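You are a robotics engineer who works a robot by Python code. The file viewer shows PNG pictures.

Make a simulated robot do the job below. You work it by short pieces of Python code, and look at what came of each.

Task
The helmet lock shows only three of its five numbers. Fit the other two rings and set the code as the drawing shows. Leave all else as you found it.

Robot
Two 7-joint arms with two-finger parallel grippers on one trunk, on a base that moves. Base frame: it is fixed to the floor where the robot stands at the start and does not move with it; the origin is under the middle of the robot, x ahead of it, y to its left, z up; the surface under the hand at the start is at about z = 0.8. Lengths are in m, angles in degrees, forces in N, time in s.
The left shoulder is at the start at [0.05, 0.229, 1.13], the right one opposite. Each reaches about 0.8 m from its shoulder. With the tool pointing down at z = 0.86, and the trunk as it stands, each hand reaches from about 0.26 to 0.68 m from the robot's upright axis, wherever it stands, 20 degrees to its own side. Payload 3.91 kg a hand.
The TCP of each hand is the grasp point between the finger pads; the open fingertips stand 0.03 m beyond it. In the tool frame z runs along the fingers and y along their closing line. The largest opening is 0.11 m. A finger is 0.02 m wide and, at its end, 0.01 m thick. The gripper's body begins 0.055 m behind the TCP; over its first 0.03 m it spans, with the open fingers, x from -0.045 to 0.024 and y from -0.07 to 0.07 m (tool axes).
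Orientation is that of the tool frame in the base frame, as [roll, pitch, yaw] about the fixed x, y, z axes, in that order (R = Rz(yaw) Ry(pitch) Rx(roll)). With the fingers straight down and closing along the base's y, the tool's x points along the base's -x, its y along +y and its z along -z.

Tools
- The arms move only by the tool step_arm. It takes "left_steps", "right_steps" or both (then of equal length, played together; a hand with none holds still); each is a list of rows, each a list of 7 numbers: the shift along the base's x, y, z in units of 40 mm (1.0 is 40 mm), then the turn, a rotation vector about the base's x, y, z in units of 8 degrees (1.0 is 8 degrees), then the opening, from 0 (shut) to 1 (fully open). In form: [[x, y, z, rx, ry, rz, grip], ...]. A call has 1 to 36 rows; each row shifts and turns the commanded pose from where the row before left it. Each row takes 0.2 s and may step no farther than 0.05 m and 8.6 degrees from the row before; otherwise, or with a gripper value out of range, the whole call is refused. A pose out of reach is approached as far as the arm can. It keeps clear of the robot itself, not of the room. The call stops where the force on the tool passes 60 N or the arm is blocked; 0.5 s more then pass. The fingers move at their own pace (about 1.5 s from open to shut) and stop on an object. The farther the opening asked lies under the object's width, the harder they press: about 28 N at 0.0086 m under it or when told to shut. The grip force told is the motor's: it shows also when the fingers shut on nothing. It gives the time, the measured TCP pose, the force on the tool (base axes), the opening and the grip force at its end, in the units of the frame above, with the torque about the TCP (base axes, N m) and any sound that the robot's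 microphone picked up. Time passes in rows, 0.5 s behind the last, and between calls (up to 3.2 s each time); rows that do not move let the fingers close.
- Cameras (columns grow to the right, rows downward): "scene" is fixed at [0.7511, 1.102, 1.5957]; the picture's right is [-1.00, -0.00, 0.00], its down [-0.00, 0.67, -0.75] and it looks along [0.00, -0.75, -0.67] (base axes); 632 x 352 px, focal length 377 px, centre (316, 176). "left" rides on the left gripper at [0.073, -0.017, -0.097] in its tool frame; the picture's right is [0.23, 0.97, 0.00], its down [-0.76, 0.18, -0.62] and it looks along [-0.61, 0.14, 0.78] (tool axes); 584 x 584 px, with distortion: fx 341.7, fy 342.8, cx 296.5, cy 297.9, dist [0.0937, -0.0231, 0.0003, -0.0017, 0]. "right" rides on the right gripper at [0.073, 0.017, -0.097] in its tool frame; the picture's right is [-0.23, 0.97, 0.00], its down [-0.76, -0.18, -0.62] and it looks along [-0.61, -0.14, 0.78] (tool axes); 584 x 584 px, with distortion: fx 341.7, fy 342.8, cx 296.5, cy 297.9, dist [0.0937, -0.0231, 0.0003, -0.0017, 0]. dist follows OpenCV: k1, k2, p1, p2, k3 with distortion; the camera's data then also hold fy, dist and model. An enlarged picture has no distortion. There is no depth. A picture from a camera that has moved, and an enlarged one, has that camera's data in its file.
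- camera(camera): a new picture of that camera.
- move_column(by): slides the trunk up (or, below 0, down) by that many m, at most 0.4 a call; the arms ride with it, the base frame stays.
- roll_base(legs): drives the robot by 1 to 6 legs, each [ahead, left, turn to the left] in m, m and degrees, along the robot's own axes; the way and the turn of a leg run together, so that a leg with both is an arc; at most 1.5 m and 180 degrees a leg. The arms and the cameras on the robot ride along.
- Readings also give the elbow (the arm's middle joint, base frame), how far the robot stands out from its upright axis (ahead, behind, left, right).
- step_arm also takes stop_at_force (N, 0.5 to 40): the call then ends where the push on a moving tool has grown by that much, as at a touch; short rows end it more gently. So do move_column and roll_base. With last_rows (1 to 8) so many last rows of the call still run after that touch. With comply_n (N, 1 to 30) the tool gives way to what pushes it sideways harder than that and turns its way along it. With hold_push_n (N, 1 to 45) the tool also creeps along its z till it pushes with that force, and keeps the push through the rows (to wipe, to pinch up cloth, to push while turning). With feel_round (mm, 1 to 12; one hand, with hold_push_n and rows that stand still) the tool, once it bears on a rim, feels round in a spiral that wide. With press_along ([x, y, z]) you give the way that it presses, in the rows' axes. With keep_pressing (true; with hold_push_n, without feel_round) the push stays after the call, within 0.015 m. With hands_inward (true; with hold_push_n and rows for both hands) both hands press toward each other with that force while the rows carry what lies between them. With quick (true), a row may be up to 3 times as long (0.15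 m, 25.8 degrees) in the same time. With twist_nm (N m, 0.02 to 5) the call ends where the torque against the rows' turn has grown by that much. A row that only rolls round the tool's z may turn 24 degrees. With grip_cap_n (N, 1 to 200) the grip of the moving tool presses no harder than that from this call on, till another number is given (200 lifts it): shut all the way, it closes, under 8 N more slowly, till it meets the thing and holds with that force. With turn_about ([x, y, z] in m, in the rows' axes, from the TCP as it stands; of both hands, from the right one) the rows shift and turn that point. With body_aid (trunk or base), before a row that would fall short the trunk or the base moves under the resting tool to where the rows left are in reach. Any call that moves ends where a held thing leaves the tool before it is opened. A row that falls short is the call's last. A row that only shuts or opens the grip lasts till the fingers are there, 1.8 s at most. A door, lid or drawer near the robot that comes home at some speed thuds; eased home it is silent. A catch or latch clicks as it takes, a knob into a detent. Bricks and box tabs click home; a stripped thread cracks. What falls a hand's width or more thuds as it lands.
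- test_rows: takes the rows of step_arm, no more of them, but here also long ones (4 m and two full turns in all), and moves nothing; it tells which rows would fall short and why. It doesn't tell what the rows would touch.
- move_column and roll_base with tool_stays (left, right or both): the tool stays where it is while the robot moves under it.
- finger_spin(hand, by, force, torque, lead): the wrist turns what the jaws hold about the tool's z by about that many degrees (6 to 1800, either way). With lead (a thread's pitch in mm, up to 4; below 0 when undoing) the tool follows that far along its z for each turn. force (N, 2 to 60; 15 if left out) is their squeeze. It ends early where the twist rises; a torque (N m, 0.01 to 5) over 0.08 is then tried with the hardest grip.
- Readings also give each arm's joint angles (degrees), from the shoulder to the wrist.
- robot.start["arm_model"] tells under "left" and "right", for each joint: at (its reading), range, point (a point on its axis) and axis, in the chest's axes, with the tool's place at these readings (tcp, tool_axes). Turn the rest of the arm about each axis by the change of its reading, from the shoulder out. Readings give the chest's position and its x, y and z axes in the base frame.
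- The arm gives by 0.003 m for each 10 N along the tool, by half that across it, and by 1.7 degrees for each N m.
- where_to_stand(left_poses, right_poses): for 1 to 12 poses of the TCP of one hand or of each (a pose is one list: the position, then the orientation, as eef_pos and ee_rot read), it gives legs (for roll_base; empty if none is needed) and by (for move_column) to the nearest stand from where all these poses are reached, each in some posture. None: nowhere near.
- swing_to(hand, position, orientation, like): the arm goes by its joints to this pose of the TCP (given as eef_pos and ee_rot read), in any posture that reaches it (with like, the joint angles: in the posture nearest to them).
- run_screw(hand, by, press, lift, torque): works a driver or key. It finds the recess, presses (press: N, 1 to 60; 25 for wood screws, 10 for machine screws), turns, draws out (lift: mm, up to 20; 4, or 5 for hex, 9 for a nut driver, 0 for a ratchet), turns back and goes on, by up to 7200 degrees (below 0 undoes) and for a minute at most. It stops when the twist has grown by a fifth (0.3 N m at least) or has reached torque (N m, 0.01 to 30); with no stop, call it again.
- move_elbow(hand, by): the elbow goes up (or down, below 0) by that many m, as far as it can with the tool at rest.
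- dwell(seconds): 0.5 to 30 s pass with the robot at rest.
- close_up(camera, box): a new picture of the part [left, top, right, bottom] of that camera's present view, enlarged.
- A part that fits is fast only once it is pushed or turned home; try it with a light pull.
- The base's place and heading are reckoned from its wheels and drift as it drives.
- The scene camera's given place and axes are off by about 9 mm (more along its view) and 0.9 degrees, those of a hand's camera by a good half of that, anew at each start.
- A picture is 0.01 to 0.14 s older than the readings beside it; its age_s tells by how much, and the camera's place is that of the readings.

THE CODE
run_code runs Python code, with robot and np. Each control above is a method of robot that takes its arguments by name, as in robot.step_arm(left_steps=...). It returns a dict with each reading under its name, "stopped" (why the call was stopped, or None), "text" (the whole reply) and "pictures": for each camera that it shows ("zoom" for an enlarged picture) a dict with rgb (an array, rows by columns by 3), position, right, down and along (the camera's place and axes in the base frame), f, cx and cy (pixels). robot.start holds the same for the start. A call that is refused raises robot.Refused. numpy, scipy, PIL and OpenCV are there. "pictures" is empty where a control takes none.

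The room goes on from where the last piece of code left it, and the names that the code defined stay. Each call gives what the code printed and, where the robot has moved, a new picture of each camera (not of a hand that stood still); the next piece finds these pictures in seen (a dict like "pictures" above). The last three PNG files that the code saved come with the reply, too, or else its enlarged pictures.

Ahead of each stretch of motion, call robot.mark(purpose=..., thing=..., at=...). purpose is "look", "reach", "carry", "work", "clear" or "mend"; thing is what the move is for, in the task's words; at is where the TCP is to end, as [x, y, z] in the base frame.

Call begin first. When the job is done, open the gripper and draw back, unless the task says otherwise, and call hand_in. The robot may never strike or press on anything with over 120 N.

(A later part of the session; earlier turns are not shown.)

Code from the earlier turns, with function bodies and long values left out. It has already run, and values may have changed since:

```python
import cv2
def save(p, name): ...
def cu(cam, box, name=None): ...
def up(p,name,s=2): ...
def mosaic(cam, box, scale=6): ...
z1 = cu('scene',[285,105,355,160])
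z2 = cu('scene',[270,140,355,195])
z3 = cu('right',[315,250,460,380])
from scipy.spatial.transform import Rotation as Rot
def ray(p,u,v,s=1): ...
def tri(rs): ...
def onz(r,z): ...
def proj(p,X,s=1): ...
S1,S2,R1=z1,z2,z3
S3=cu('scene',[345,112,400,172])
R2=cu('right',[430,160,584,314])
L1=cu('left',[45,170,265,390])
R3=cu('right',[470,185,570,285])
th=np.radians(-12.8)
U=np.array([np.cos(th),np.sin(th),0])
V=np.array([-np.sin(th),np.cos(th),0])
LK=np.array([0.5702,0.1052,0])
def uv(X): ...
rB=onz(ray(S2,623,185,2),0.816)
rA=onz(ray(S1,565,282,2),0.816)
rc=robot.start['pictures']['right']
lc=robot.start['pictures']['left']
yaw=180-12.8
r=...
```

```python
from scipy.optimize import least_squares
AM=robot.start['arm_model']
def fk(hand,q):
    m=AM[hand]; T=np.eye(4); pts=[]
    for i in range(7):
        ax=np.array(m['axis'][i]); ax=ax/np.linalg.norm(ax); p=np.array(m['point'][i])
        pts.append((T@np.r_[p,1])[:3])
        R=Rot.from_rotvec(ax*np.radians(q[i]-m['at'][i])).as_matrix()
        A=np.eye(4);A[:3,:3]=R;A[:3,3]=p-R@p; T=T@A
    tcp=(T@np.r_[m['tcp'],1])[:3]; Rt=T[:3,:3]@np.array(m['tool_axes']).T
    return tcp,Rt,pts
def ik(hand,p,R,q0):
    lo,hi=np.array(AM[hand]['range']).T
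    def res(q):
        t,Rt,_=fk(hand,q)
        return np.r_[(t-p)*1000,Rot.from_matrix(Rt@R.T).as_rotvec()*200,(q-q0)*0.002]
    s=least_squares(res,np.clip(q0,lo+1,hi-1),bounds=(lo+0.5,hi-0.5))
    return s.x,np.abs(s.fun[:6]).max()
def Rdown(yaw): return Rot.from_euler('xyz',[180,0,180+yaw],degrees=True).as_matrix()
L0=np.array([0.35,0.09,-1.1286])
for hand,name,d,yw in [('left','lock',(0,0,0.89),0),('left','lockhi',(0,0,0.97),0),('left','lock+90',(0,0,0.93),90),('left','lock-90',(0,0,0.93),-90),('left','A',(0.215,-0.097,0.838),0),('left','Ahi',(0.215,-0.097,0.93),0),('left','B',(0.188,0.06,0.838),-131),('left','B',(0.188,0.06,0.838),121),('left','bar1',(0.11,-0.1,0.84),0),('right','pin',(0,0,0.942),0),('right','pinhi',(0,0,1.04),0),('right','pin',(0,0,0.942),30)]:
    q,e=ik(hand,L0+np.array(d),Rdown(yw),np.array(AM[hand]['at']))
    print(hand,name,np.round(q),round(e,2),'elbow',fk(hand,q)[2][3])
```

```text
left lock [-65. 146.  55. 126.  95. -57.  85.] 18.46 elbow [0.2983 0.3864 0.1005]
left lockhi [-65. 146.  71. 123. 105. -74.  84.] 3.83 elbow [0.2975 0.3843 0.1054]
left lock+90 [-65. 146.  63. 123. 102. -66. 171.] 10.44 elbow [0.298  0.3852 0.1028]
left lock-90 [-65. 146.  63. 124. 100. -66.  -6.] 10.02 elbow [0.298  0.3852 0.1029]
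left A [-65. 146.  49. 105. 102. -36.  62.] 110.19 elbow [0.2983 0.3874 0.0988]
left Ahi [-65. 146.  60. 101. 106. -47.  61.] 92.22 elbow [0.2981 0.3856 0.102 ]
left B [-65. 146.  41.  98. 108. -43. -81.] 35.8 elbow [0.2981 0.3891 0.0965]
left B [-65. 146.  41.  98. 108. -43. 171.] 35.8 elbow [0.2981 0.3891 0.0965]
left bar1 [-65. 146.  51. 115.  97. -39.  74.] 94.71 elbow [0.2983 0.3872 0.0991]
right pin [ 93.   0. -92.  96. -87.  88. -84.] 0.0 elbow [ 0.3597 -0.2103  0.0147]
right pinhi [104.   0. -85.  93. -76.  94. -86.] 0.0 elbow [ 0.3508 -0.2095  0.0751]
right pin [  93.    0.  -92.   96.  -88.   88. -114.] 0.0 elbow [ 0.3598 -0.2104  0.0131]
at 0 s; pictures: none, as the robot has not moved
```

```python
rng=np.random.default_rng(0)
q0=np.array(AM['left']['at'])
def sols(hand,p,R,n=60):
    lo,hi=np.array(AM[hand]['range']).T; out=[]
    for i in range(n):
        q,e=ik(hand,p,R,lo+(hi-lo)*rng.random(7))
        if e<0.2: out.append(q)
    return out
ss=sols('left',L0+np.array([0,0,1.02]),Rdown(0),80)
ss.sort(key=lambda q:np.abs(q-q0).max())
for q in ss[:40]:
    P=np.array([fk('left',q0+(q-q0)*t)[0] for t in np.linspace(0,1,21)])
    tilt=max(np.degrees(np.arccos(-fk('left',q0+(q-q0)*t)[1][2,2])) for t in np.linspace(0,1,21))
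    print(np.round(q),'elbow',fk('left',q)[2][3],'min',P.min(0)+[0,0,1.1286],'max',P.max(0)+[0,0,1.1286],round(tilt))
```

```text
code8:14: RuntimeWarning: invalid value encountered in arccos
  tilt=max(np.degrees(np.arccos(-fk('left',q0+(q-q0)*t)[1][2,2])) for t in np.linspace(0,1,21))
[-64. 146.  79. 120. 110. -83.  83.] elbow [0.2944 0.3837 0.1134] min [0.35   0.09   1.0198] max [0.4133 0.28   1.0429] 4
[-64. 146.  79. 120. 110. -83.  83.] elbow [0.2944 0.3837 0.1133] min [0.35   0.09   1.0198] max [0.4133 0.28   1.0429] 4
[-64. 146.  79. 120. 110. -83.  83.] elbow [0.2944 0.3837 0.1133] min [0.35   0.09   1.0198] max [0.4133 0.28   1.0429] 4
[-64. 146.  79. 120. 110. -83.  83.] elbow [0.2944 0.3837 0.1133] min [0.35   0.09   1.0198] max [0.4133 0.28   1.0429] 4
[  79.   29.  -62.  120.   93. -114.   89.] elbow [ 0.3271  0.3623 -0.0439] min [0.3467 0.09   0.9666] max [0.4133 0.3915 1.051 ] 26
[  79.   29.  -62.  120.   93. -114.   89.] elbow [ 0.3271  0.3623 -0.0439] min [0.3467 0.09   0.9666] max [0.4133 0.3915 1.051 ] 26
[  79.   29.  -62.  120.   93. -114.   89.] elbow [ 0.3271  0.3623 -0.0439] min [0.3467 0.09   0.9666] max [0.4133 0.3915 1.051 ] 26
[  79.   29.  -62.  120.   93. -114.   89.] elbow [ 0.3271  0.3623 -0.0439] min [0.3467 0.09   0.9666] max [0.4133 0.3915 1.051 ] 26
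[  79.   29.  -62.  120.   93. -114.   89.] elbow [ 0.3271  0.3623 -0.0439] min [0.3467 0.09   0.9666] max [0.4133 0.3915 1.051 ] 26
[  79.   29.  -62.  120.   93. -114.   89.] elbow [ 0.3271  0.3623 -0.0439] min [0.3467 0.09   0.9666] max [0.4133 0.3915 1.051 ] 26
[  79.   29.  -62.  120.   93. -114.   89.] elbow [ 0.3271  0.3623 -0.0439] min [0.3467 0.09   0.9666] max [0.4133 0.3915 1.051 ] 26
[  79.   29.  -62.  120.   93. -114.   89.] elbow [ 0.3271  0.3623 -0.0439] min [0.3467 0.09   0.9666] max [0.4133 0.3915 1.051 ] 26
[  79.   29.  -62.  120.   93. -114.   89.] elbow [ 0.3271  0.3623 -0.0439] min [0.3467 0.09   0.9666] max [0.4133 0.3915 1.051 ] 26
[  83.   30.  -66.  120.   95. -111.   89.] elbow [ 0.3257  0.3699 -0.0255] min [0.3494 0.09   0.9709] max [0.4133 0.3906 1.0517] 27
[100.  34. -85. 120. 103. -95.  87.] elbow [0.313  0.3866 0.0498] min [0.35   0.09   0.9871] max [0.4133 0.3872 1.0544] 31
[107.  34. -92. 120. 106. -89.  85.] elbow [0.3054 0.3873 0.0789] min [0.35   0.09   0.9924] max [0.4133 0.3863 1.0552] 34
[109.  34. -94. 120. 107. -88.  85.] elbow [0.3034 0.3869 0.0857] min [0.35   0.09   0.9937] max [0.4133 0.3861 1.0554] 35
[112.  34. -97. 120. 108. -86.  84.] elbow [0.3002 0.3861 0.0961] min [0.35   0.09   0.9957] max [0.4133 0.3856 1.0556] 36
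[113.  34. -99. 120. 109. -85.  84.] elbow [0.298  0.3853 0.1029] min [0.35  0.09  0.997] max [0.4133 0.3853 1.0558] 36
[ 118.   33. -103.  120.  111.  -81.   82.] elbow [0.2917 0.3823 0.1207] min [0.35   0.087  1.0003] max [0.4133 0.3843 1.0562] 38
[ 143.   22. -131.  120.  130.  -59.   68.] elbow [0.2387 0.3292 0.2255] min [0.3319 0.0424 1.0182] max [0.4133 0.3719 1.0569] 53
[ 148.   17. -137.  120.  -42.   53. -118.] elbow [0.2209 0.3042 0.2483] min [ 0.3117 -0.0502  1.02  ] max [0.5507 0.4454 1.2026] 102
[ 152.   12. -141.  120.  -35.   50. -124.] elbow [0.2076 0.2834 0.2621] min [ 0.3102 -0.0646  1.02  ] max [0.5532 0.4425 1.199 ] 101
[ 124.   31. -110.  120.  -65.   75. -100.] elbow [0.2808 0.3748 0.1483] min [0.3167 0.014  1.02  ] max [0.5321 0.439  1.2058] 106
[ 122.   32. -108.  120.  -66.   77.  -99.] elbow [0.2848 0.3779 0.1385] min [0.3168 0.0187 1.02  ] max [0.5305 0.4372 1.2061] 106
[ 121.   32. -107.  120.  -67.   78.  -99.] elbow [0.2868 0.3792 0.1337] min [0.3169 0.0209 1.02  ] max [0.5298 0.4363 1.2062] 106
[-64. 146.  79. 120. -70.  83. -97.] elbow [0.2944 0.3837 0.1134] min [ 0.3099 -0.0295  1.02  ] max [0.5538 0.28   1.1672] 75
[-64. 146.  79. 120. -70.  83. -97.] elbow [0.2944 0.3837 0.1134] min [ 0.3099 -0.0295  1.02  ] max [0.5538 0.28   1.1672] 75
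[-64. 146.  79. 120. -70.  83. -97.] elbow [0.2944 0.3837 0.1134] min [ 0.3099 -0.0295  1.02  ] max [0.5538 0.28   1.1672] 75
[-64. 146.  79. 120. -70.  83. -97.] elbow [0.2944 0.3837 0.1134] min [ 0.3099 -0.0295  1.02  ] max [0.5538 0.28   1.1672] 75
[-64. 146.  79. 120. -70.  83. -97.] elbow [0.2944 0.3837 0.1134] min [ 0.3099 -0.0295  1.02  ] max [0.5538 0.28   1.1672] 75
[ 98.  34. -82. 120. -78.  97. -93.] elbow [0.3154 0.3856 0.039 ] min [0.3166 0.0567 1.02  ] max [0.5283 0.4151 1.2085] 108
[ 93.  33. -77. 120. -80. 101. -92.] elbow [0.3194 0.3825 0.0191] min [0.3159 0.0627 1.02  ] max [0.5291 0.4104 1.2091] 108
[ 83.  30. -67. 120. -85. 110. -91.] elbow [ 0.3255  0.3704 -0.0242] min [0.3124 0.074  1.02  ] max [0.5321 0.4005 1.212 ] 110
[ 79.  29. -62. 120. -87. 114. -91.] elbow [ 0.3271  0.3623 -0.0439] min [0.3109 0.0784 1.0185] max [0.5331 0.3963 1.2131] 110
at 0 s; pictures: none, as the robot has not moved
```

```python
goal=LK-0.35*U-0.09*V
d=goal[:2]-np.array([0.002,0.001]); a=np.radians(6.4)
leg=np.array([[np.cos(a),-np.sin(a)],[np.sin(a),np.cos(a)]])@d/(np.sin(a)/a)
print(goal,leg)
robot.mark(purpose='reach',thing='helmet lock',at=[0.58,-0.095,1.13])
r=robot.roll_base(legs=[[float(leg[0]),float(leg[1]),-12.8]])
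print(r['text'])
last=r
```

```text
[0.209 0.095 0.   ] [0.1956 0.1167]
clock: 2.0
left_eef_pos: [0.6699, 0.2734, 1.0437]
left_ee_rot: [180.0, 0.0, 167.2]
left_force: [0.2, 0.4, -0.5]
left_moment: [-0.02, 0.03, -0.03]
left_opening: 0.11
left_gripper_force: 0.0
left_joint angles: [-31.3, 132.3, 33.7, 110.3, 122.1, -74.0, 39.2]
left_elbow: [0.4788, 0.4953, 1.3051]
right_eef_pos: [0.5746, -0.0979, 1.1306]
right_ee_rot: [-180.0, -0.1, 167.1]
right_force: [0.0, -0.1, 0.1]
right_moment: [-0.01, -0.02, 0.0]
right_opening: 0.1102
right_gripper_force: 0.1
right_joint angles: [109.2, 31.2, -78.6, 100.6, -69.0, 107.2, -105.6]
right_elbow: [0.4236, -0.3384, 1.2219]
trunk travel left (down, up): [-0.35, 0.153]
robot x, y, heading: [0.2038, 0.091, -12.9]
stands out: [0.461, 0.295, 0.526, 0.436]
chest position: [0.2051, 0.0928, 1.1302]
chest axes: [[0.975, -0.2222, -0.0003], [0.2222, 0.975, -0.0002], [0.0003, 0.0001, 1.0]]
at 2 s; pictures: scene, right, left
```

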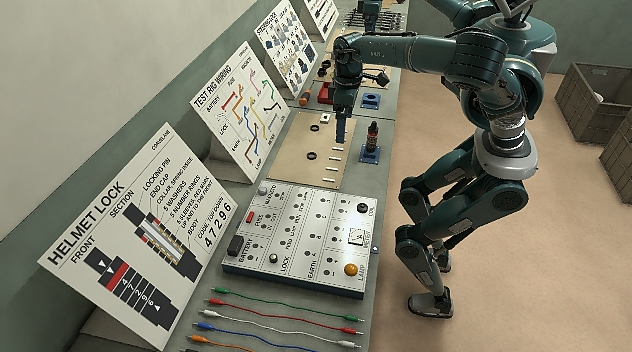

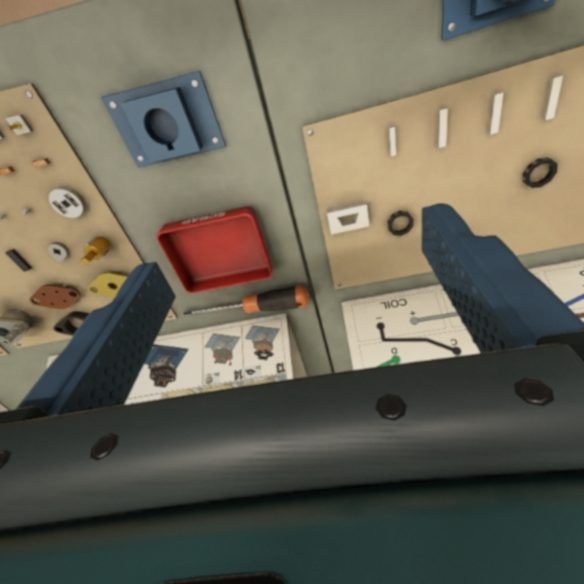

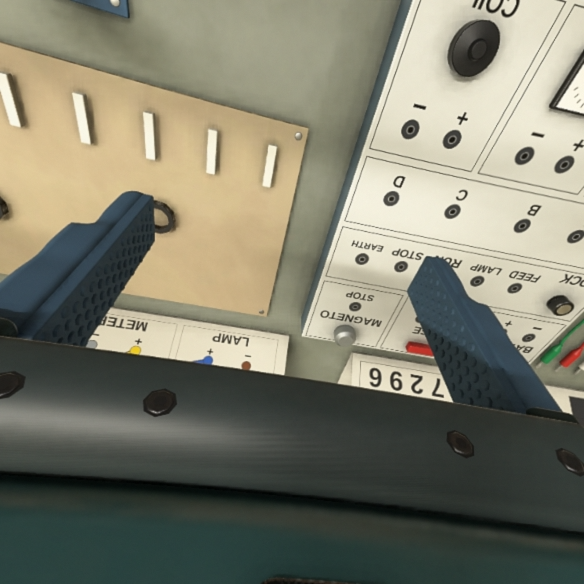

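```python
def shot(cam,X,w=97,name=None,s=2):
    base=robot.camera(camera=cam)['pictures'][cam]
    u,v=proj(base,np.array(X,float))[0]
    W,H=(632,352) if cam=='scene' else (584,584)
    h=w*H/W
    u=np.clip(u,w/2,W-w/2); v=np.clip(v,h/2,H-h/2)
    p=cu(cam,[int(round(u-w/2)),int(round(v-h/2)),int(round(u+w/2)),int(round(v+h/2))])
    if name: up(p,name,s)
    return p
R4=cu('right',[320,170,425,275]); up(R4,'z1.png')
R5=cu('right',[480,65,584,200]); up(R5,'z2.png')
R6=cu('right',[295,0,584,289]); up(R6,'z3.png')
```

```text
at 2 s; pictures: z1.png, z2.png, z3.png
```

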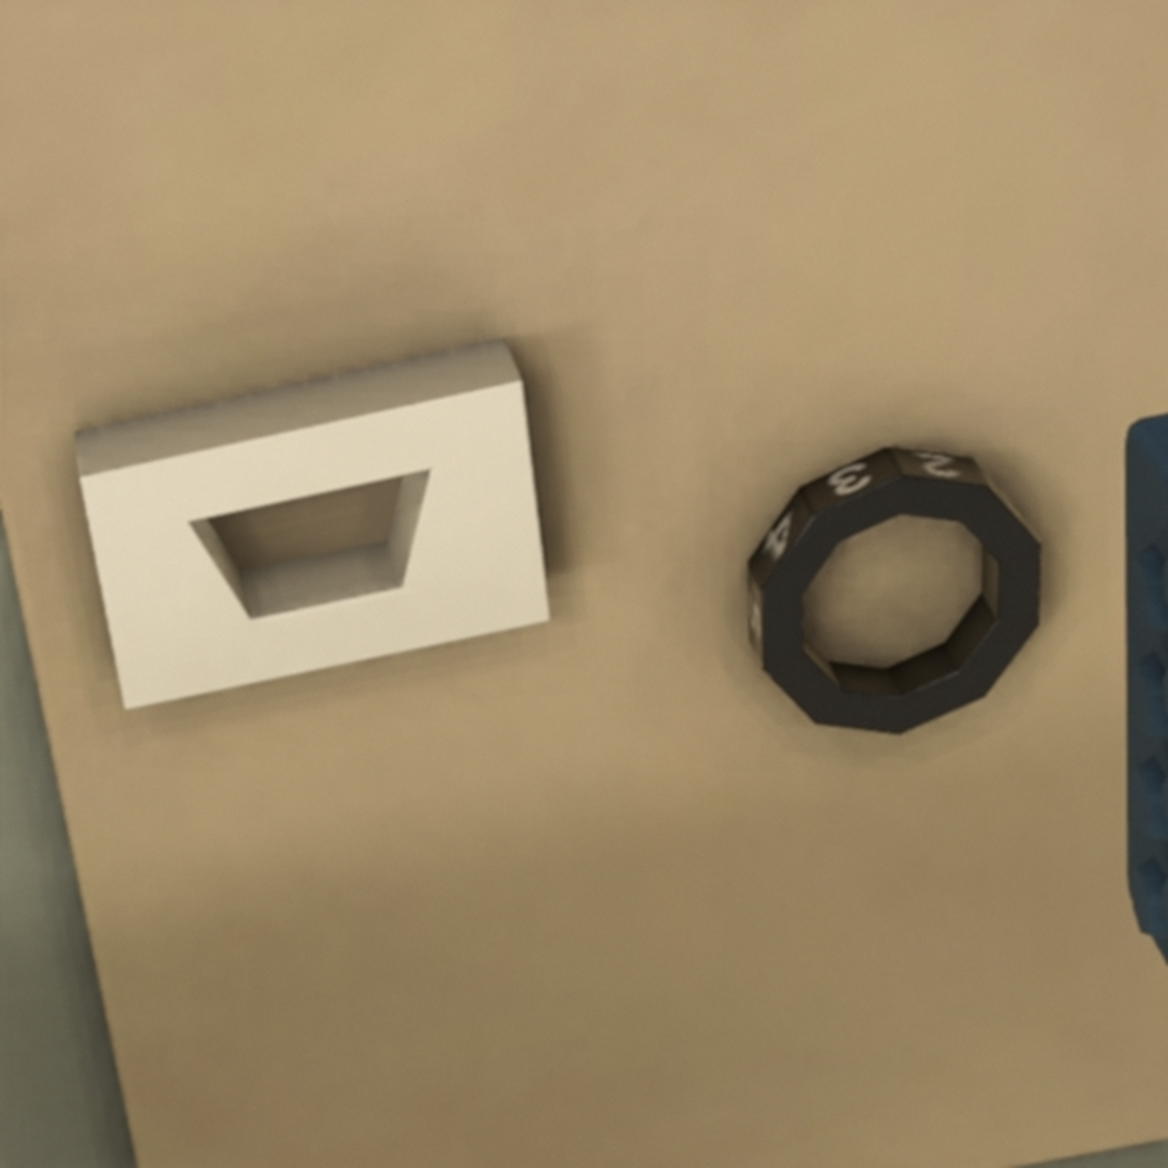

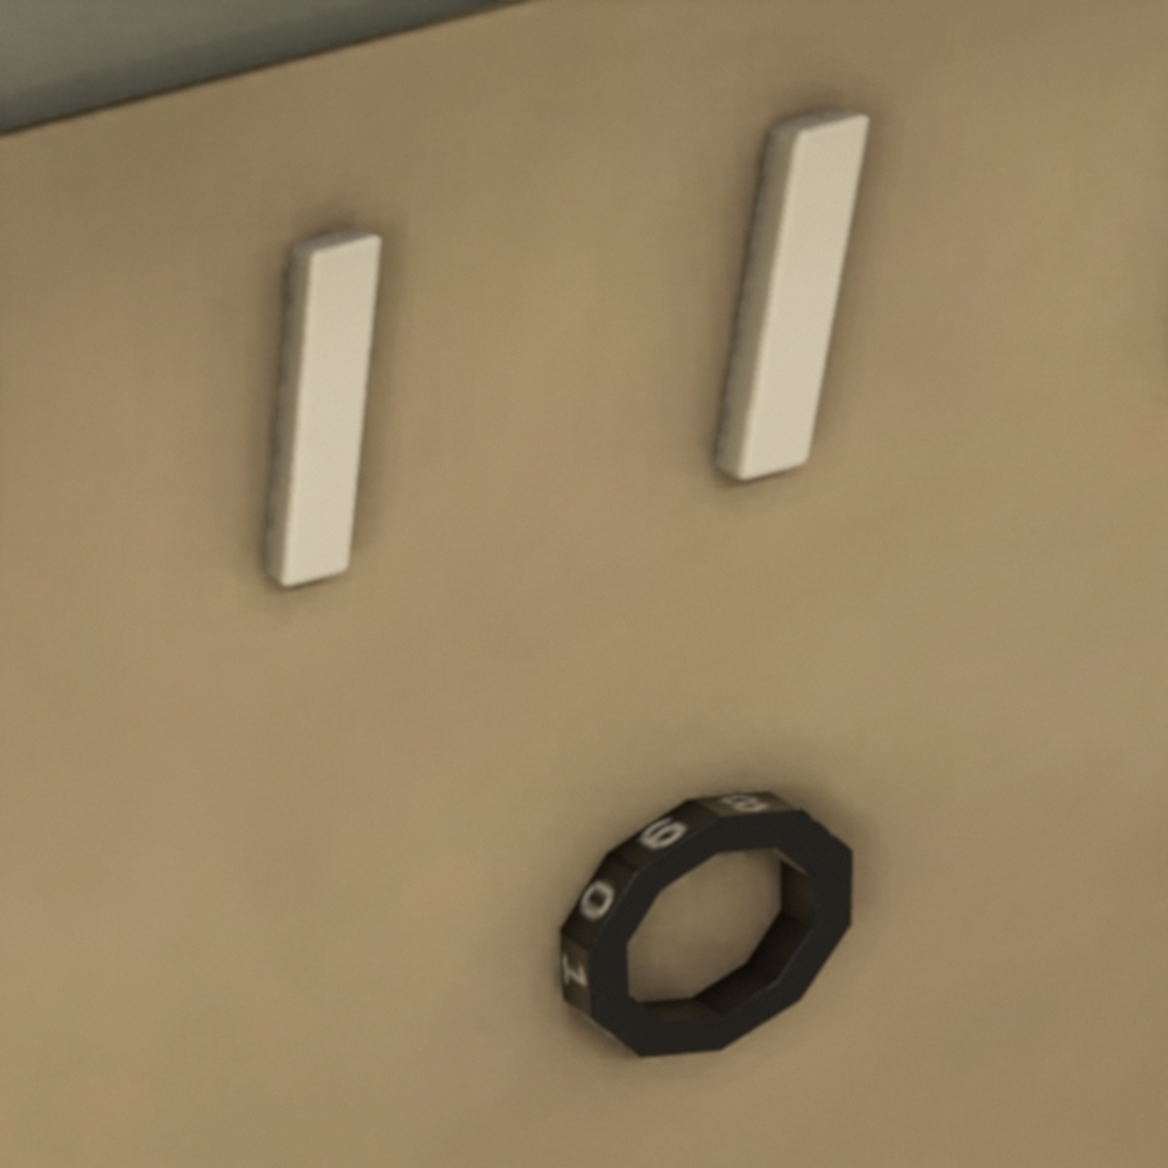

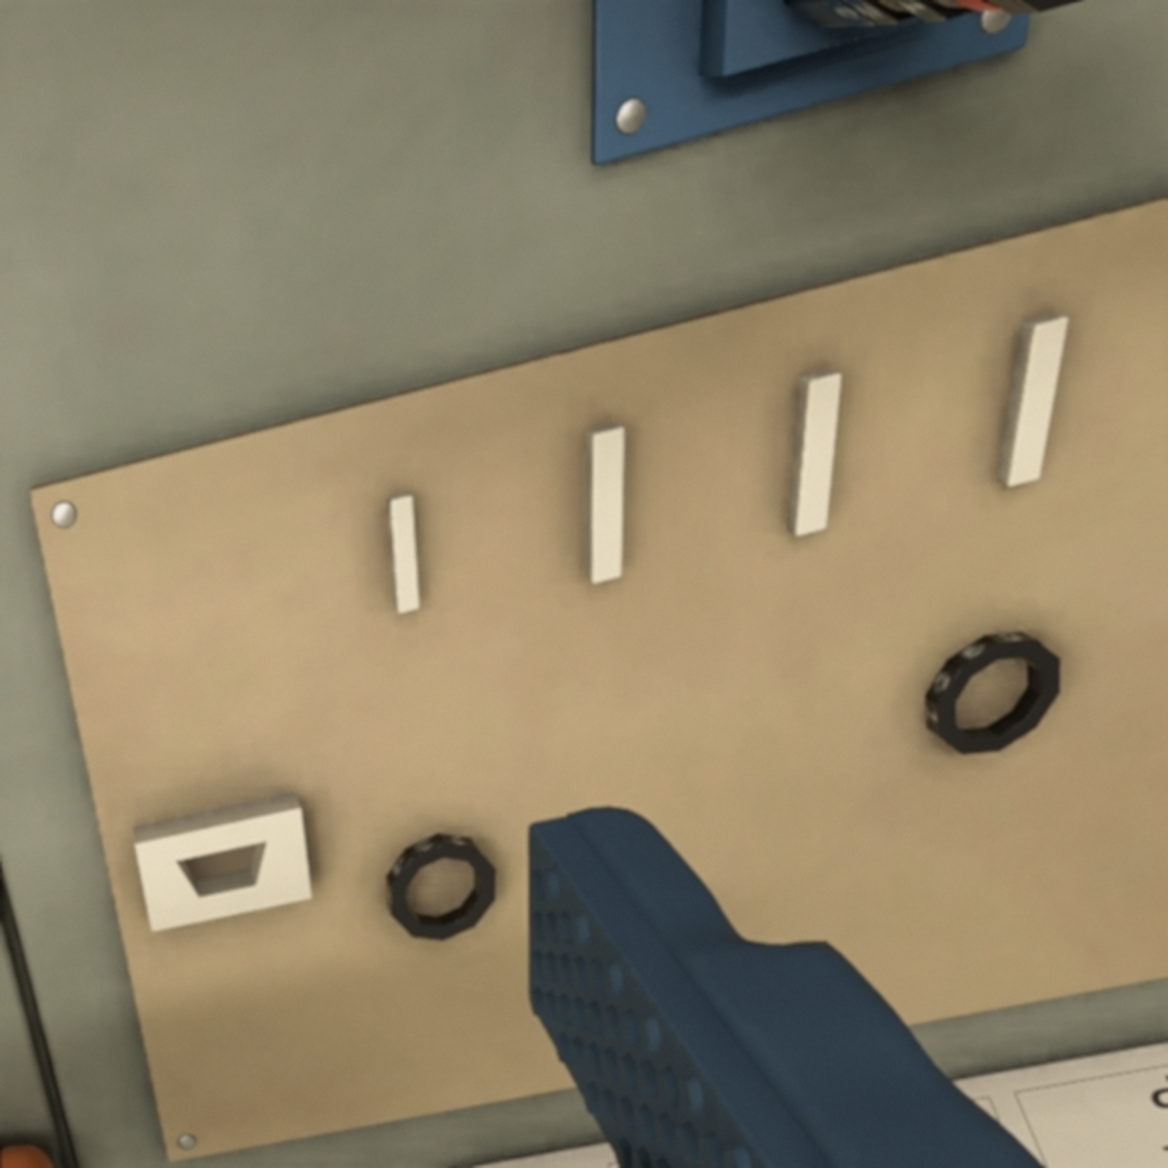

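```python
print('plate FR',uv(onz(ray(R6,630,116,2),0.807)),'FL',uv(onz(ray(R6,993,19,2),0.807)))
print('scene plate', [uv(onz(ray(S3,*a,2),0.807)) for a in [(700,414),(673,586),(535,391),(499,561)]])
print('board screw',uv(onz(ray(R6,63,513,2),0.808)),uv(np.array([0.6072,-0.095,0.808])))
print('blk',[uv(onz(ray(R4,*a,2),0.821)) for a in [(81,477),(521,380),(549,620),(125,709)]])
print('blk0',[uv(onz(ray(R1,*a,2),0.821)) for a in [(147,598),(406,598),(390,712),(140,712)]])
def W(u,v,z): return LK+u*U+v*V+np.array([0,0,z])
def Ry(yaw): return Rot.from_euler('xyz',[180,0,180-12.8+yaw],degrees=True)
def pose(h,r=None):
    r=r or last
    return np.array(r[h+'_eef_pos']),Rot.from_euler('xyz',r[h+'_ee_rot'],degrees=True)
GR={'left':1.0,'right':1.0}
def plan(p0,R0,g0,wps,v=0.2,w=38,smooth=1,nmin=1):
    # wps: list of (pos,Rot,grip[,speed]); piecewise straight, corners and ends eased
    ts=[0];P=[p0];Rs=[R0];G=[g0]
    for wp in wps:
        p,R,g=wp[:3]; sp=wp[3] if len(wp)>3 else v
        p=P[-1] if p is None else np.array(p,float); R=Rs[-1] if R is None else R; g=G[-1] if g is None else g
        dt=max(np.linalg.norm(p-P[-1])/sp,np.degrees((R*Rs[-1].inv()).magnitude())/w,1e-3)
        ts.append(ts[-1]+dt);P.append(p);Rs.append(R);G.append(g)
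    from scipy.spatial.transform import Slerp
    n=max(nmin,int(np.ceil(ts[-1]/0.2-1e-6))); tt=np.linspace(0,ts[-1],n+1); tt[-1]=ts[-1]
    Pp=np.array([np.interp(tt,ts,np.array(P)[:,i]) for i in range(3)]).T
    Rr=Slerp(ts,Rot.concatenate(Rs))(tt); Gg=np.interp(tt,ts,G)[1:]
    D=np.diff(Pp,axis=0); Wv=(Rr[1:]*Rr[:-1].inv()).as_rotvec()
    for k in range(smooth):
        D=np.array([np.convolve(D[:,i],[.5,.5]) for i in range(3)]).T
        Wv=np.array([np.convolve(Wv[:,i],[.5,.5]) for i in range(3)]).T
        Gg=np.r_[Gg,Gg[-1]]
    return [[*map(float,d/0.04),*map(float,np.degrees(wv)/8),float(np.clip(g,0,1))] for d,wv,g in zip(D,Wv,Gg)]
def rep(r,hs=('left','right')):
    for h in hs:
        p,R=pose(h,r); F=np.array(r[h+'_force']); M=np.array(r[h+'_moment'])
        e=(R*Ry(0).inv()).as_rotvec(degrees=True)
        print(f"t={r['clock']} {h} uvz(mm)",np.round(uv(p)*1000,1),'rot',np.round([e@U,e@V,e[2]],1),'F',np.round([F@U,F@V,F[2]],1),'M',np.round([M@U,M@V,M[2]],2),'open',r[h+'_opening'],'gf',r[h+'_gripper_force'])
    extra=[l for l in r['text'].split('\n') if not any(l.startswith(k) for k in ('clock','left_','right_','trunk travel','robot x','stands out','chest'))]
    if r['stopped'] or extra: print('  stopped:',r['stopped'],extra)
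def step(h,rows,**kw):
    global last
    r=robot.step_arm(**{h+'_steps':rows},**kw); last=r; GR[h]=rows[-1][6]
    rep(r,(h,)); return r
def go(h,wps,v=0.2,w=38,smooth=1,nmin=1,still=0,**kw):
    p,R=pose(h); rows=plan(p,R,GR[h],wps,v,w,smooth,nmin)
    rows+=[[0,0,0,0,0,0,rows[-1][6]]]*still
    return step(h,rows,**kw)
rep(last)
rows=plan(*pose('right'),1.0,[(W(-0.04,-0.03,1.0),Ry(0),0.5),(W(-0.045,0,0.965),Ry(0),0.4)])
print(np.round(rows,2)); print(robot.test_rows(right_steps=rows)['text'])
```

```text
plate FR [ 0.0228 -0.0406  0.807 ] FL [0.0234 0.0383 0.807 ]
scene plate [array([-0.022 , -0.0398,  0.807 ]), array([-0.0229,  0.0408,  0.807 ]), array([ 0.0264, -0.04  ,  0.807 ]), array([0.026 , 0.0408, 0.807 ])]
board screw [ 0.0763 -0.1865  0.808 ] [ 0.0804 -0.187   0.808 ]
blk [array([ 0.1686, -0.184 ,  0.821 ]), array([ 0.1684, -0.1344,  0.821 ]), array([ 0.1985, -0.1343,  0.821 ]), array([ 0.1986, -0.1841,  0.821 ])]
blk0 [array([ 0.172 , -0.1851,  0.821 ]), array([ 0.1725, -0.1348,  0.821 ]), array([ 0.2031, -0.1345,  0.821 ]), array([ 0.2026, -0.1847,  0.821 ])]
t=2.0 left uvz(mm) [  60.   186.1 1043.7] rot [0. 0. 0.] F [ 0.1  0.4 -0.5] M [-0.03  0.02 -0.03] open 0.11 gf 0.0
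t=2.0 right uvz(mm) [  49.3 -197.1 1130.6] rot [ 0.   0.1 -0.1] F [ 0.  -0.1  0.1] M [-0.01 -0.02  0.  ] open 0.1102 gf 0.1
[[-0.11  0.39 -0.28 -0.   -0.    0.    0.91]
 [-0.21  0.78 -0.56 -0.   -0.    0.    0.83]
 [-0.21  0.78 -0.56 -0.   -0.    0.    0.74]
 [-0.21  0.78 -0.56 -0.   -0.    0.    0.66]
 [-0.21  0.78 -0.56 -0.   -0.    0.    0.57]
 [-0.19  0.77 -0.58 -0.   -0.    0.    0.49]
 [-0.07  0.7  -0.67 -0.   -0.    0.    0.4 ]
 [ 0.02  0.32 -0.37  0.    0.    0.    0.4 ]]
every row is in reach
at 2 s; pictures: scene
```

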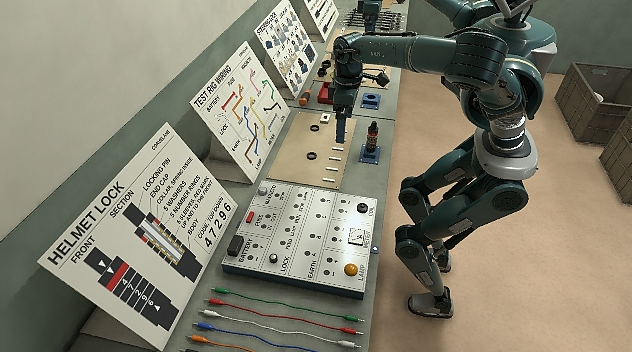

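```python
robot.mark(purpose='reach',thing='locking pin',at=list(W(-0.002,0,0.943)))
r=step('right',rows)
print(r['right_joint angles'])
Ra=shot('right',W(0,0,0.885),150,'z1.png')
Rb=shot('right',W(-0.012,0,0.872),97,'z2.png')
```

```text
t=4.2 right uvz(mm) [-44.8   2.3 963.7] rot [ 0.1 -0.2 -0.3] F [-0.6 -0.2  0.4] M [ 0.   -0.01 -0.03] open 0.0439 gf 0.0
  stopped: None ["right joints allow a turn about the tool's z of: [280.0, -90.0]"]
[99.8, -1.5, -93.8, 102.1, -81.3, 84.1, -77.1]
at 4 s; pictures: scene, right, z1.png, z2.png
```

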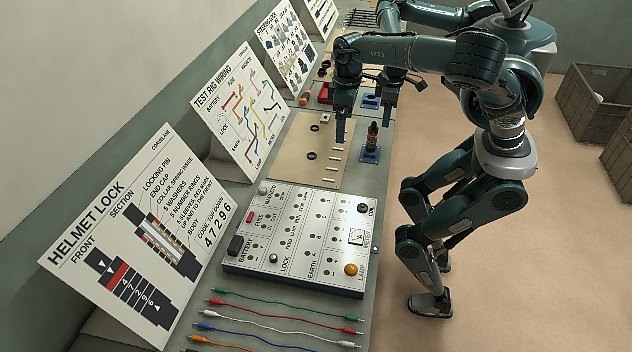

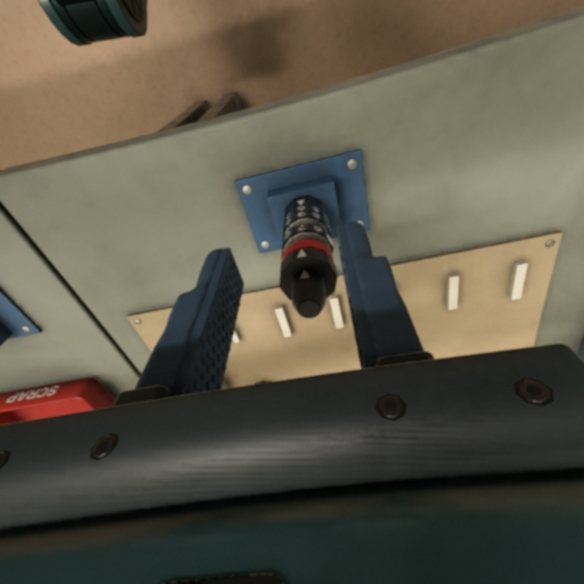

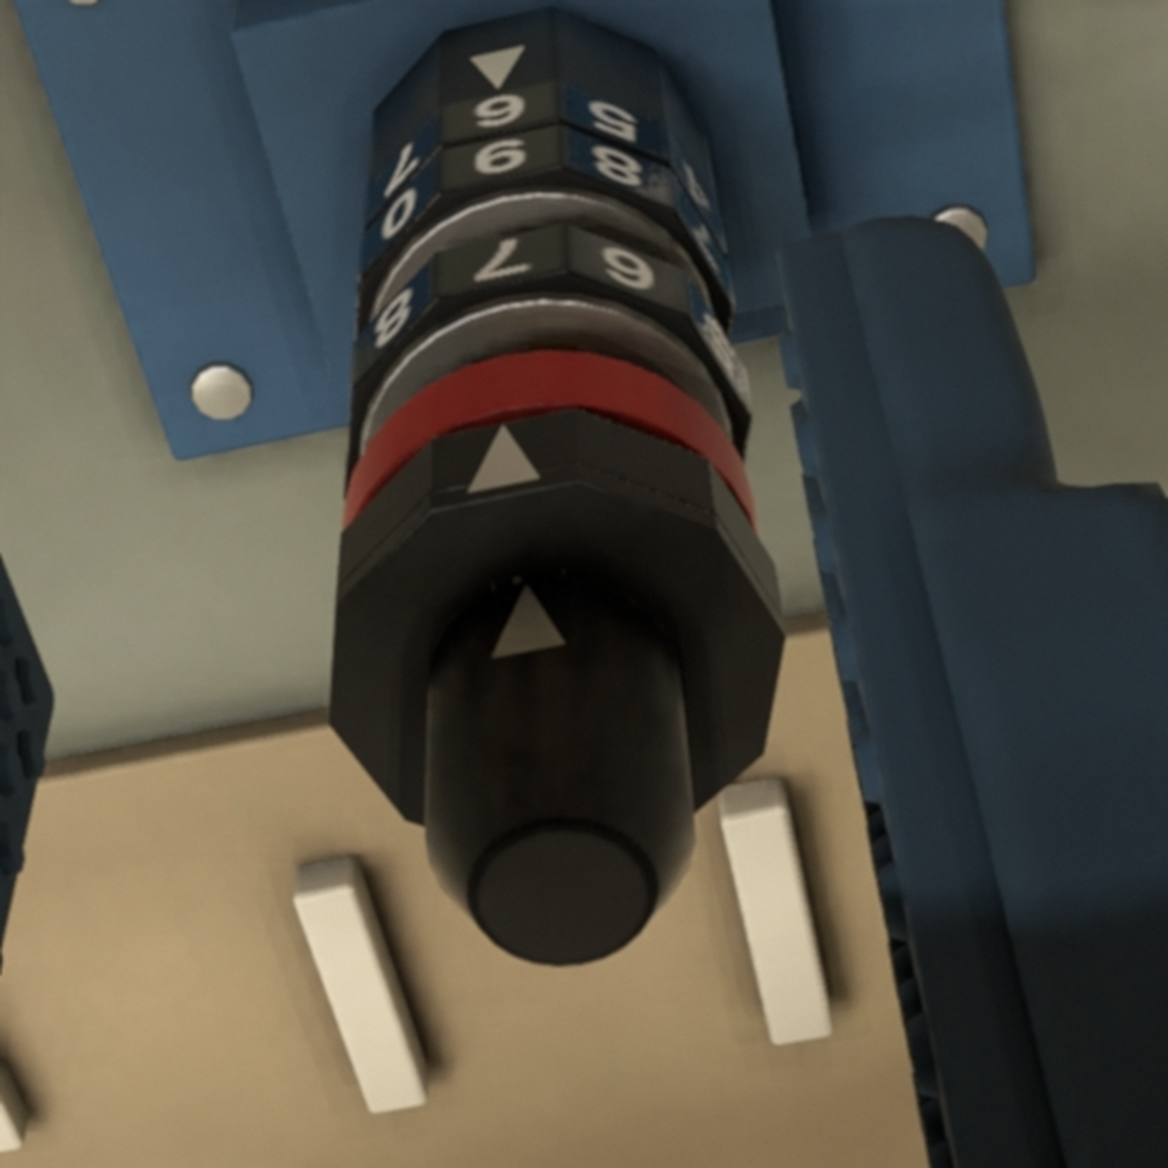

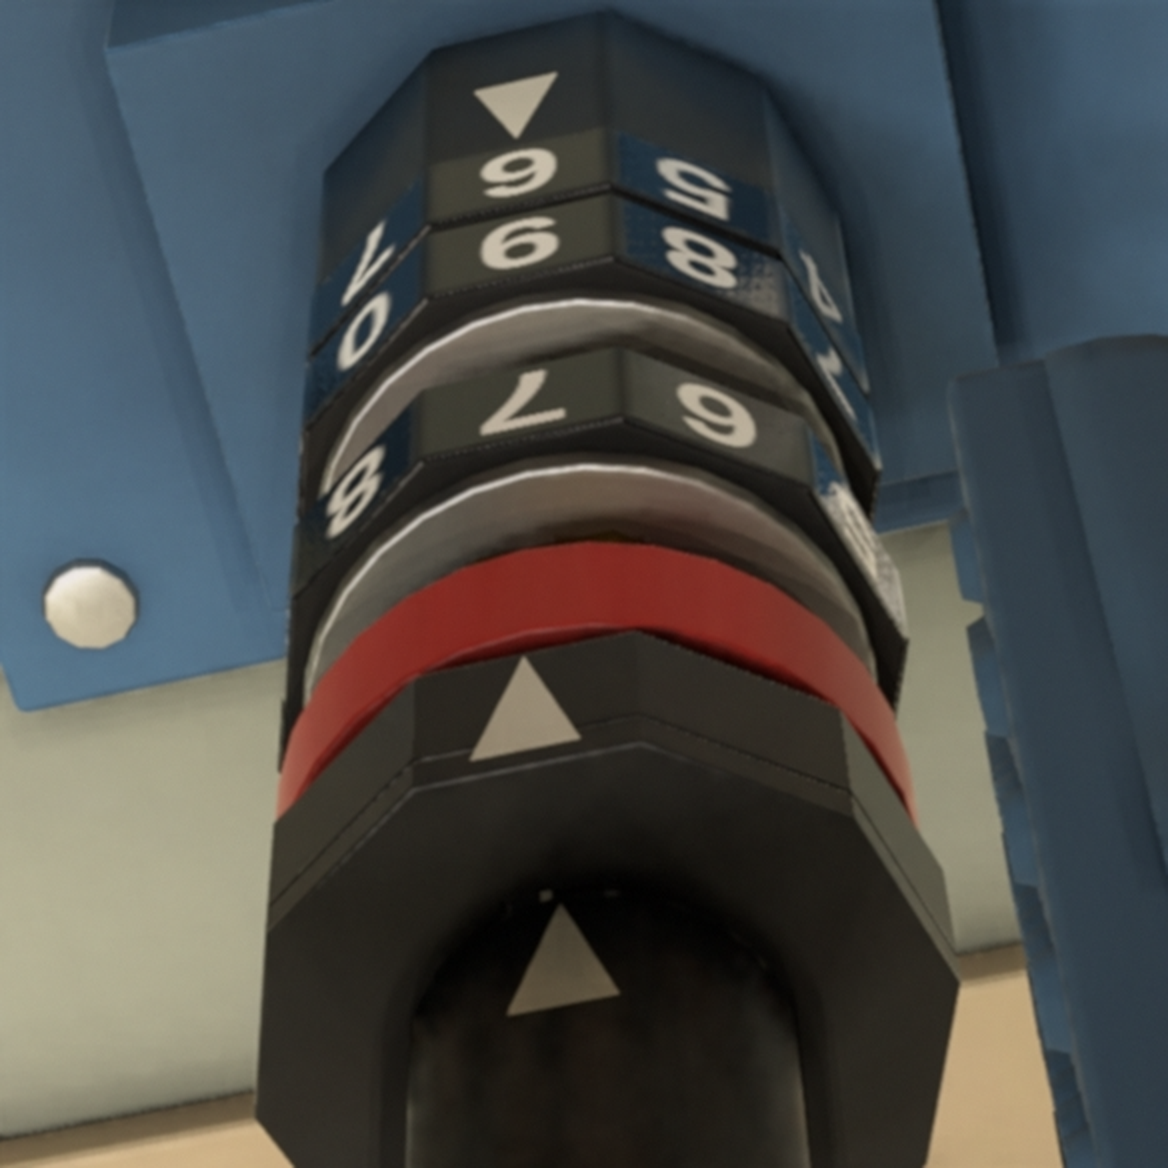

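```python
Rc=cu('right',[190,215,287,312]); up(Rc,'z1.png')
Rd=cu('right',[315,200,412,297]); up(Rd,'z2.png')
Re=cu('right',[225,125,385,285]); up(Re,'z3.png')
poseR1=pose('right')
```

```text
at 4 s; pictures: z1.png, z2.png, z3.png
```

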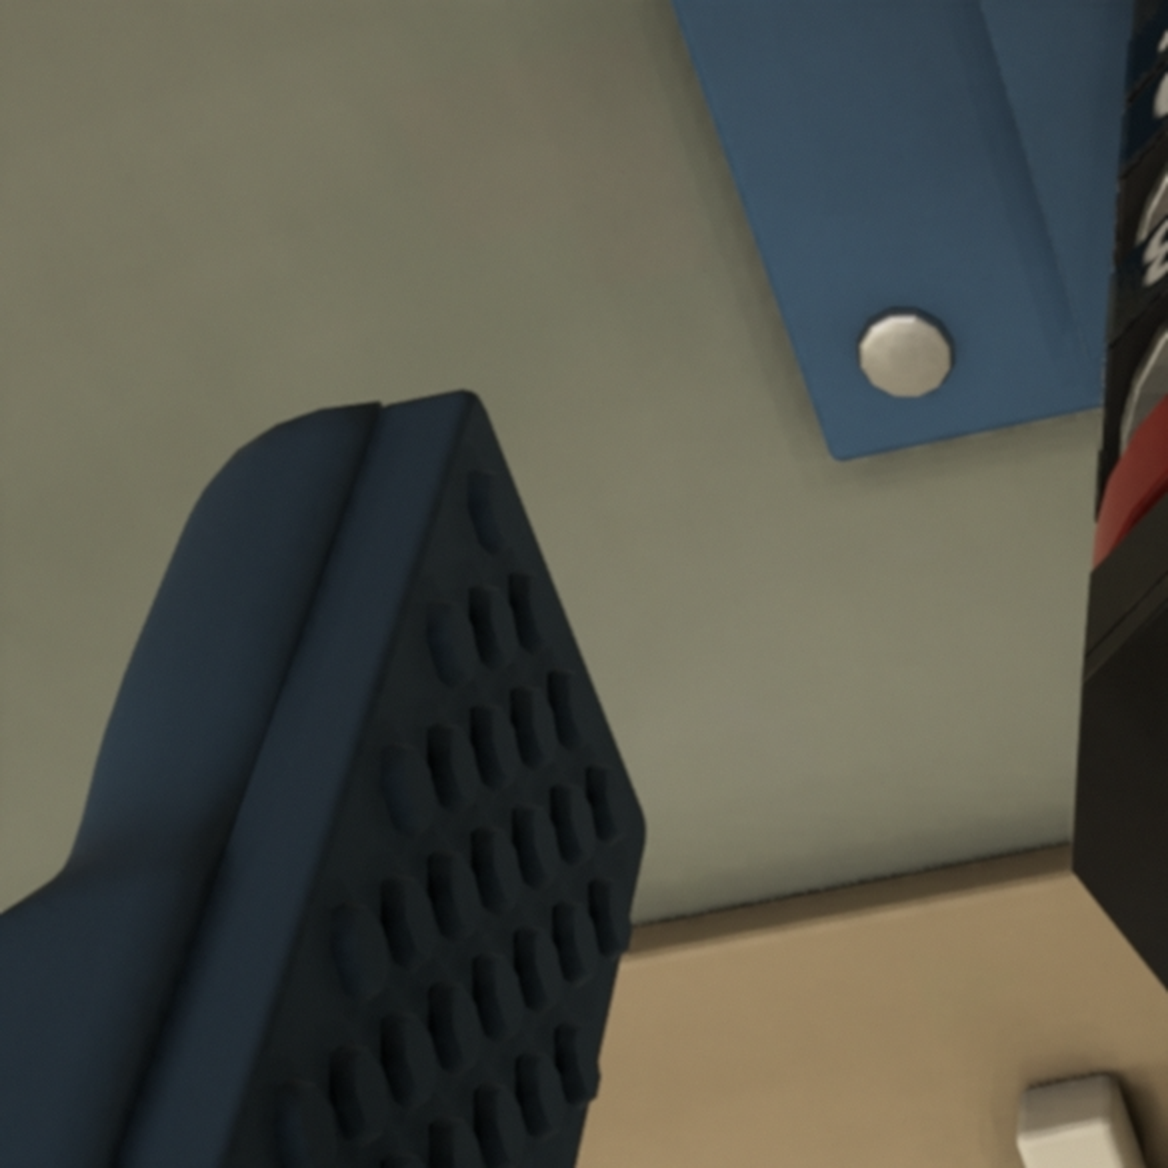

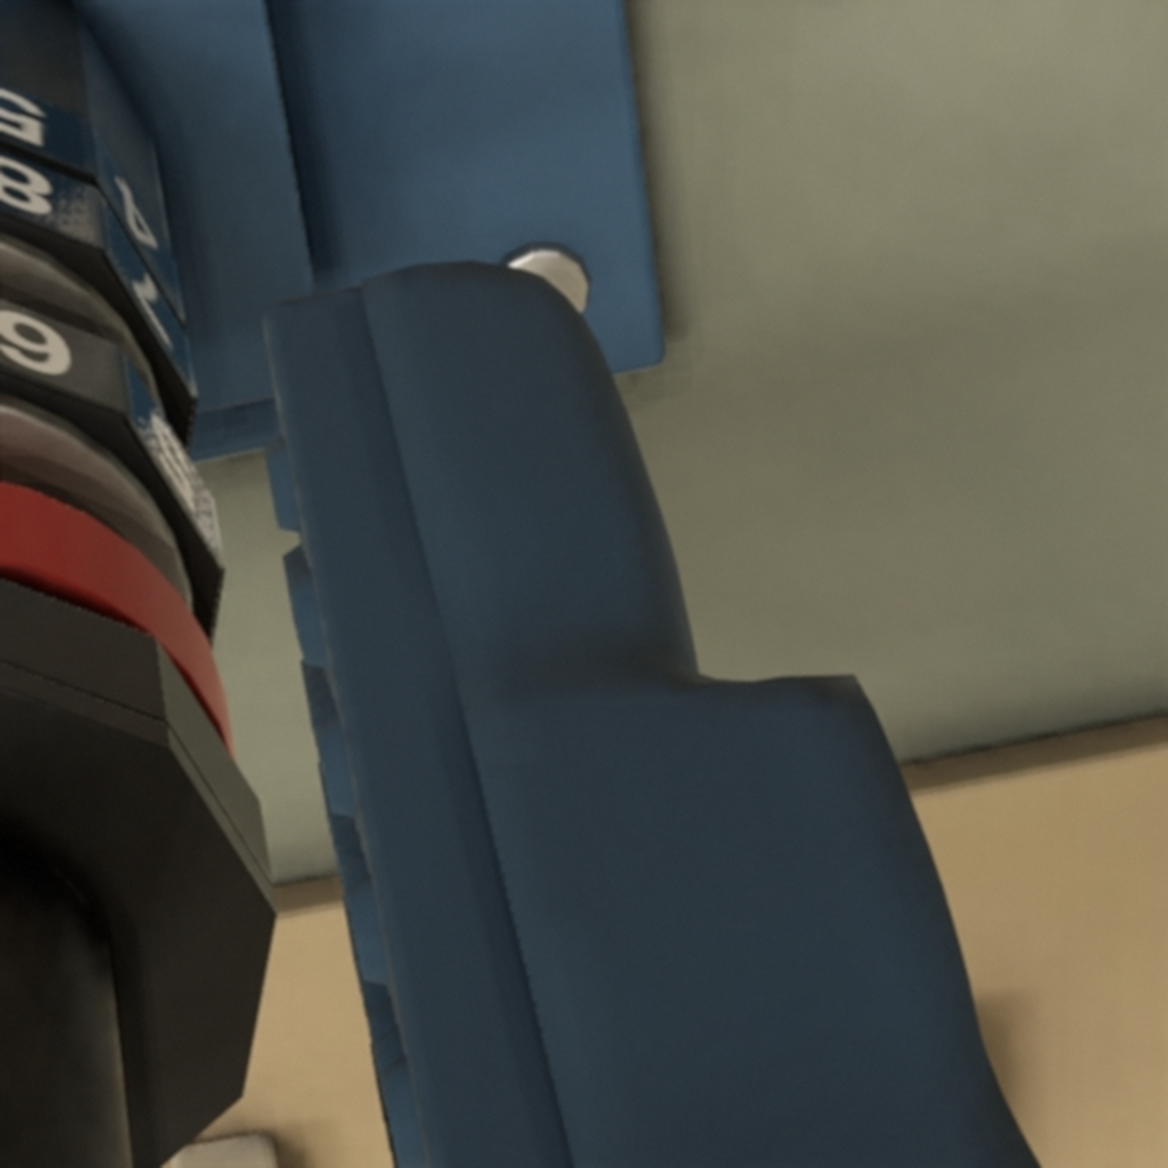

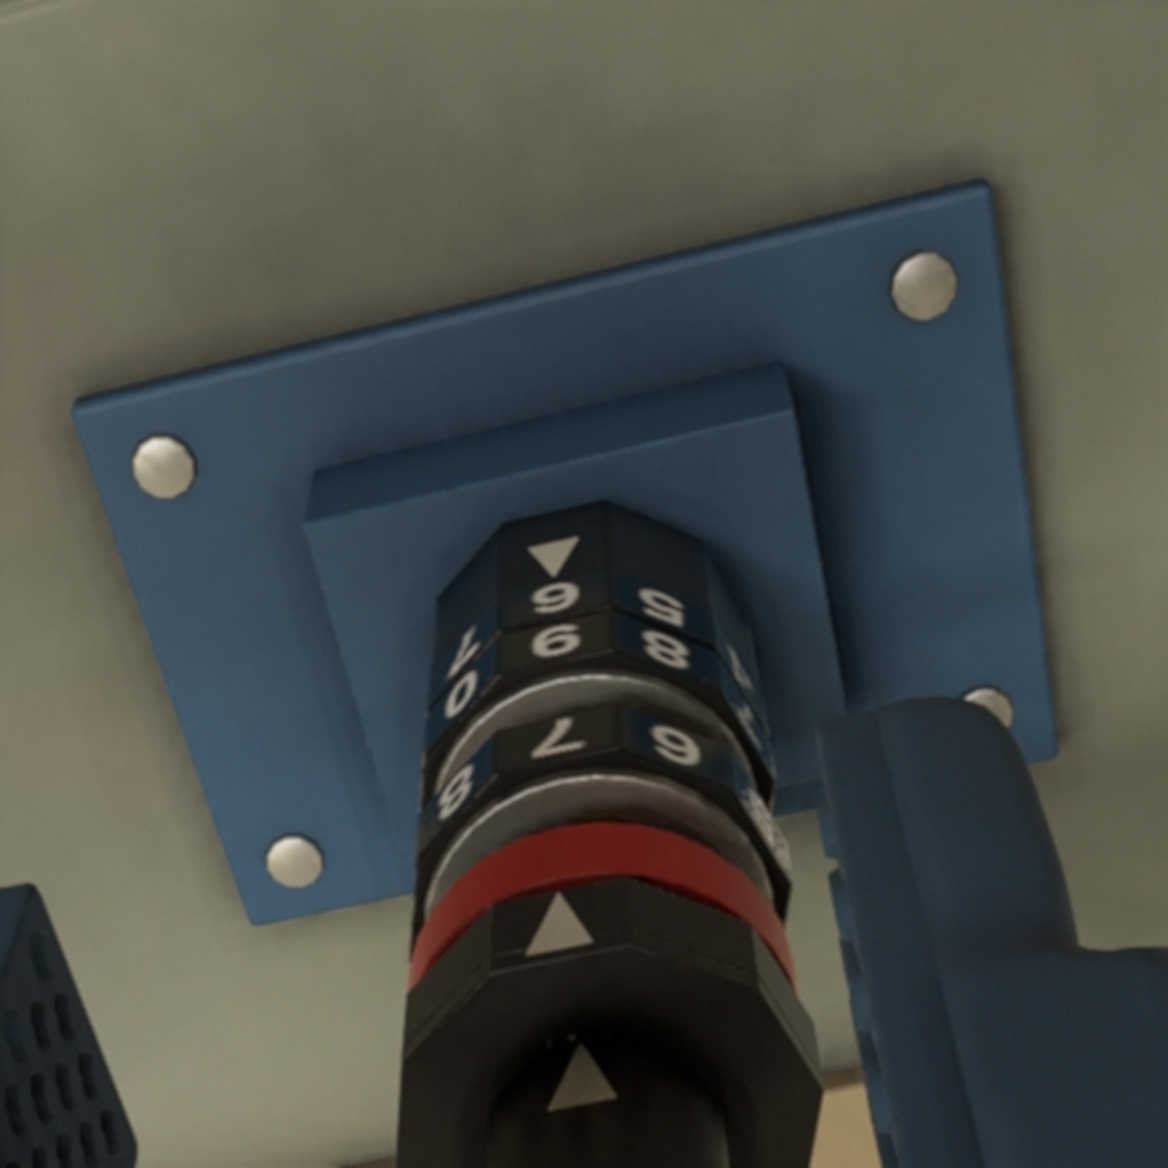

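```python
def camtool(p,P,R):  # camera data expressed in the tool frame
    q=dict(p); Ri=R.inv()
    q['position']=Ri.apply(p['position']-P)
    for k in ('right','down','along'): q[k]=Ri.apply(p[k])
    return q
for p,a in [(Rc,(472,388)),(Rc,(648,826)),(Rd,(262,310)),(R4,(1127,425)),(R4,(1127,895))]:
    PP=poseR1 if p is not R4 else (np.array([0.5746,-0.0979,1.1306]),Rot.from_euler('xyz',[-180,-0.1,167.1],degrees=True))
    c=camtool(p,*PP); print(onz(ray(c,*a,2),0.03)*1000, c['position'],c['right'],c['down'],c['along'])
print('screws',[uv(onz(ray(Re,*a,2),0.807))*1000 for a in [(164,465),(924,285),(295,860)]])
print('pin top',uv(onz(ray(Ra,562,891,2),0.9327))*1000)
for z in (0.906,0.9085,0.911):
  print(z,'cap top',[np.round(uv(onz(ray(Ra,*a,2),z))*1000,1) for a in [(432,510),(578,482),(330,720),(783,635)]])
print('body base',[np.round(uv(onz(ray(Rb,*a,2),0.821))*1000,1) for a in [(325,172),(432,48),(608,10),(768,85)]])
```

```text
[  6.5935 -29.1537  30.    ] [ 0.0725  0.0161 -0.0982] [-0.2273  0.9738  0.0034] [-0.7628 -0.1759 -0.6222] [-0.6053 -0.1441  0.7829]
[-13.0629 -29.2157  30.    ] [ 0.0725  0.0161 -0.0982] [-0.2273  0.9738  0.0034] [-0.7628 -0.1759 -0.6222] [-0.6053 -0.1441  0.7829]
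[ 6.1682 17.0058 30.    ] [ 0.0725  0.0161 -0.0982] [-0.2273  0.9738  0.0034] [-0.7628 -0.1759 -0.6222] [-0.6053 -0.1441  0.7829]
[ 6.6204 52.1571 30.    ] [ 0.0728  0.0178 -0.0958] [-0.2271  0.974  -0.0014] [-0.7593 -0.1779 -0.6259] [-0.6097 -0.141   0.7799]
[-12.7296  52.0302  30.    ] [ 0.0728  0.0178 -0.0958] [-0.2271  0.974  -0.0014] [-0.7593 -0.1779 -0.6259] [-0.6097 -0.141   0.7799]
screws [array([-29.8949, -40.8782, 807.    ]), array([-29.7993,  38.4699, 807.    ]), array([ 18.1456, -41.074 , 807.    ])]
pin top [ -9.1611  -1.0262 932.7   ]
0.906 cap top [array([-22.3,  -6.5, 906. ]), array([-22.2,   3.6, 906. ]), array([ -6.6, -18.1, 906. ]), array([ -6.4,  15.2, 906. ])]
0.9085 cap top [array([-23.8,  -6.1, 908.5]), array([-23.7,   3.9, 908.5]), array([ -8.4, -17.5, 908.5]), array([ -8.2,  15.2, 908.5])]
0.911 cap top [array([-25.4,  -5.7, 911. ]), array([-25.2,   4.1, 911. ]), array([-10.2, -16.9, 911. ]), array([-10. ,  15.3, 911. ])]
body base [array([-15.1, -14.9, 821. ]), array([-21.3,  -6.6, 821. ]), array([-21.2,   4.3, 821. ]), array([-14.3,  12.8, 821. ])]
at 4 s; pictures: none, as the robot has not moved
```

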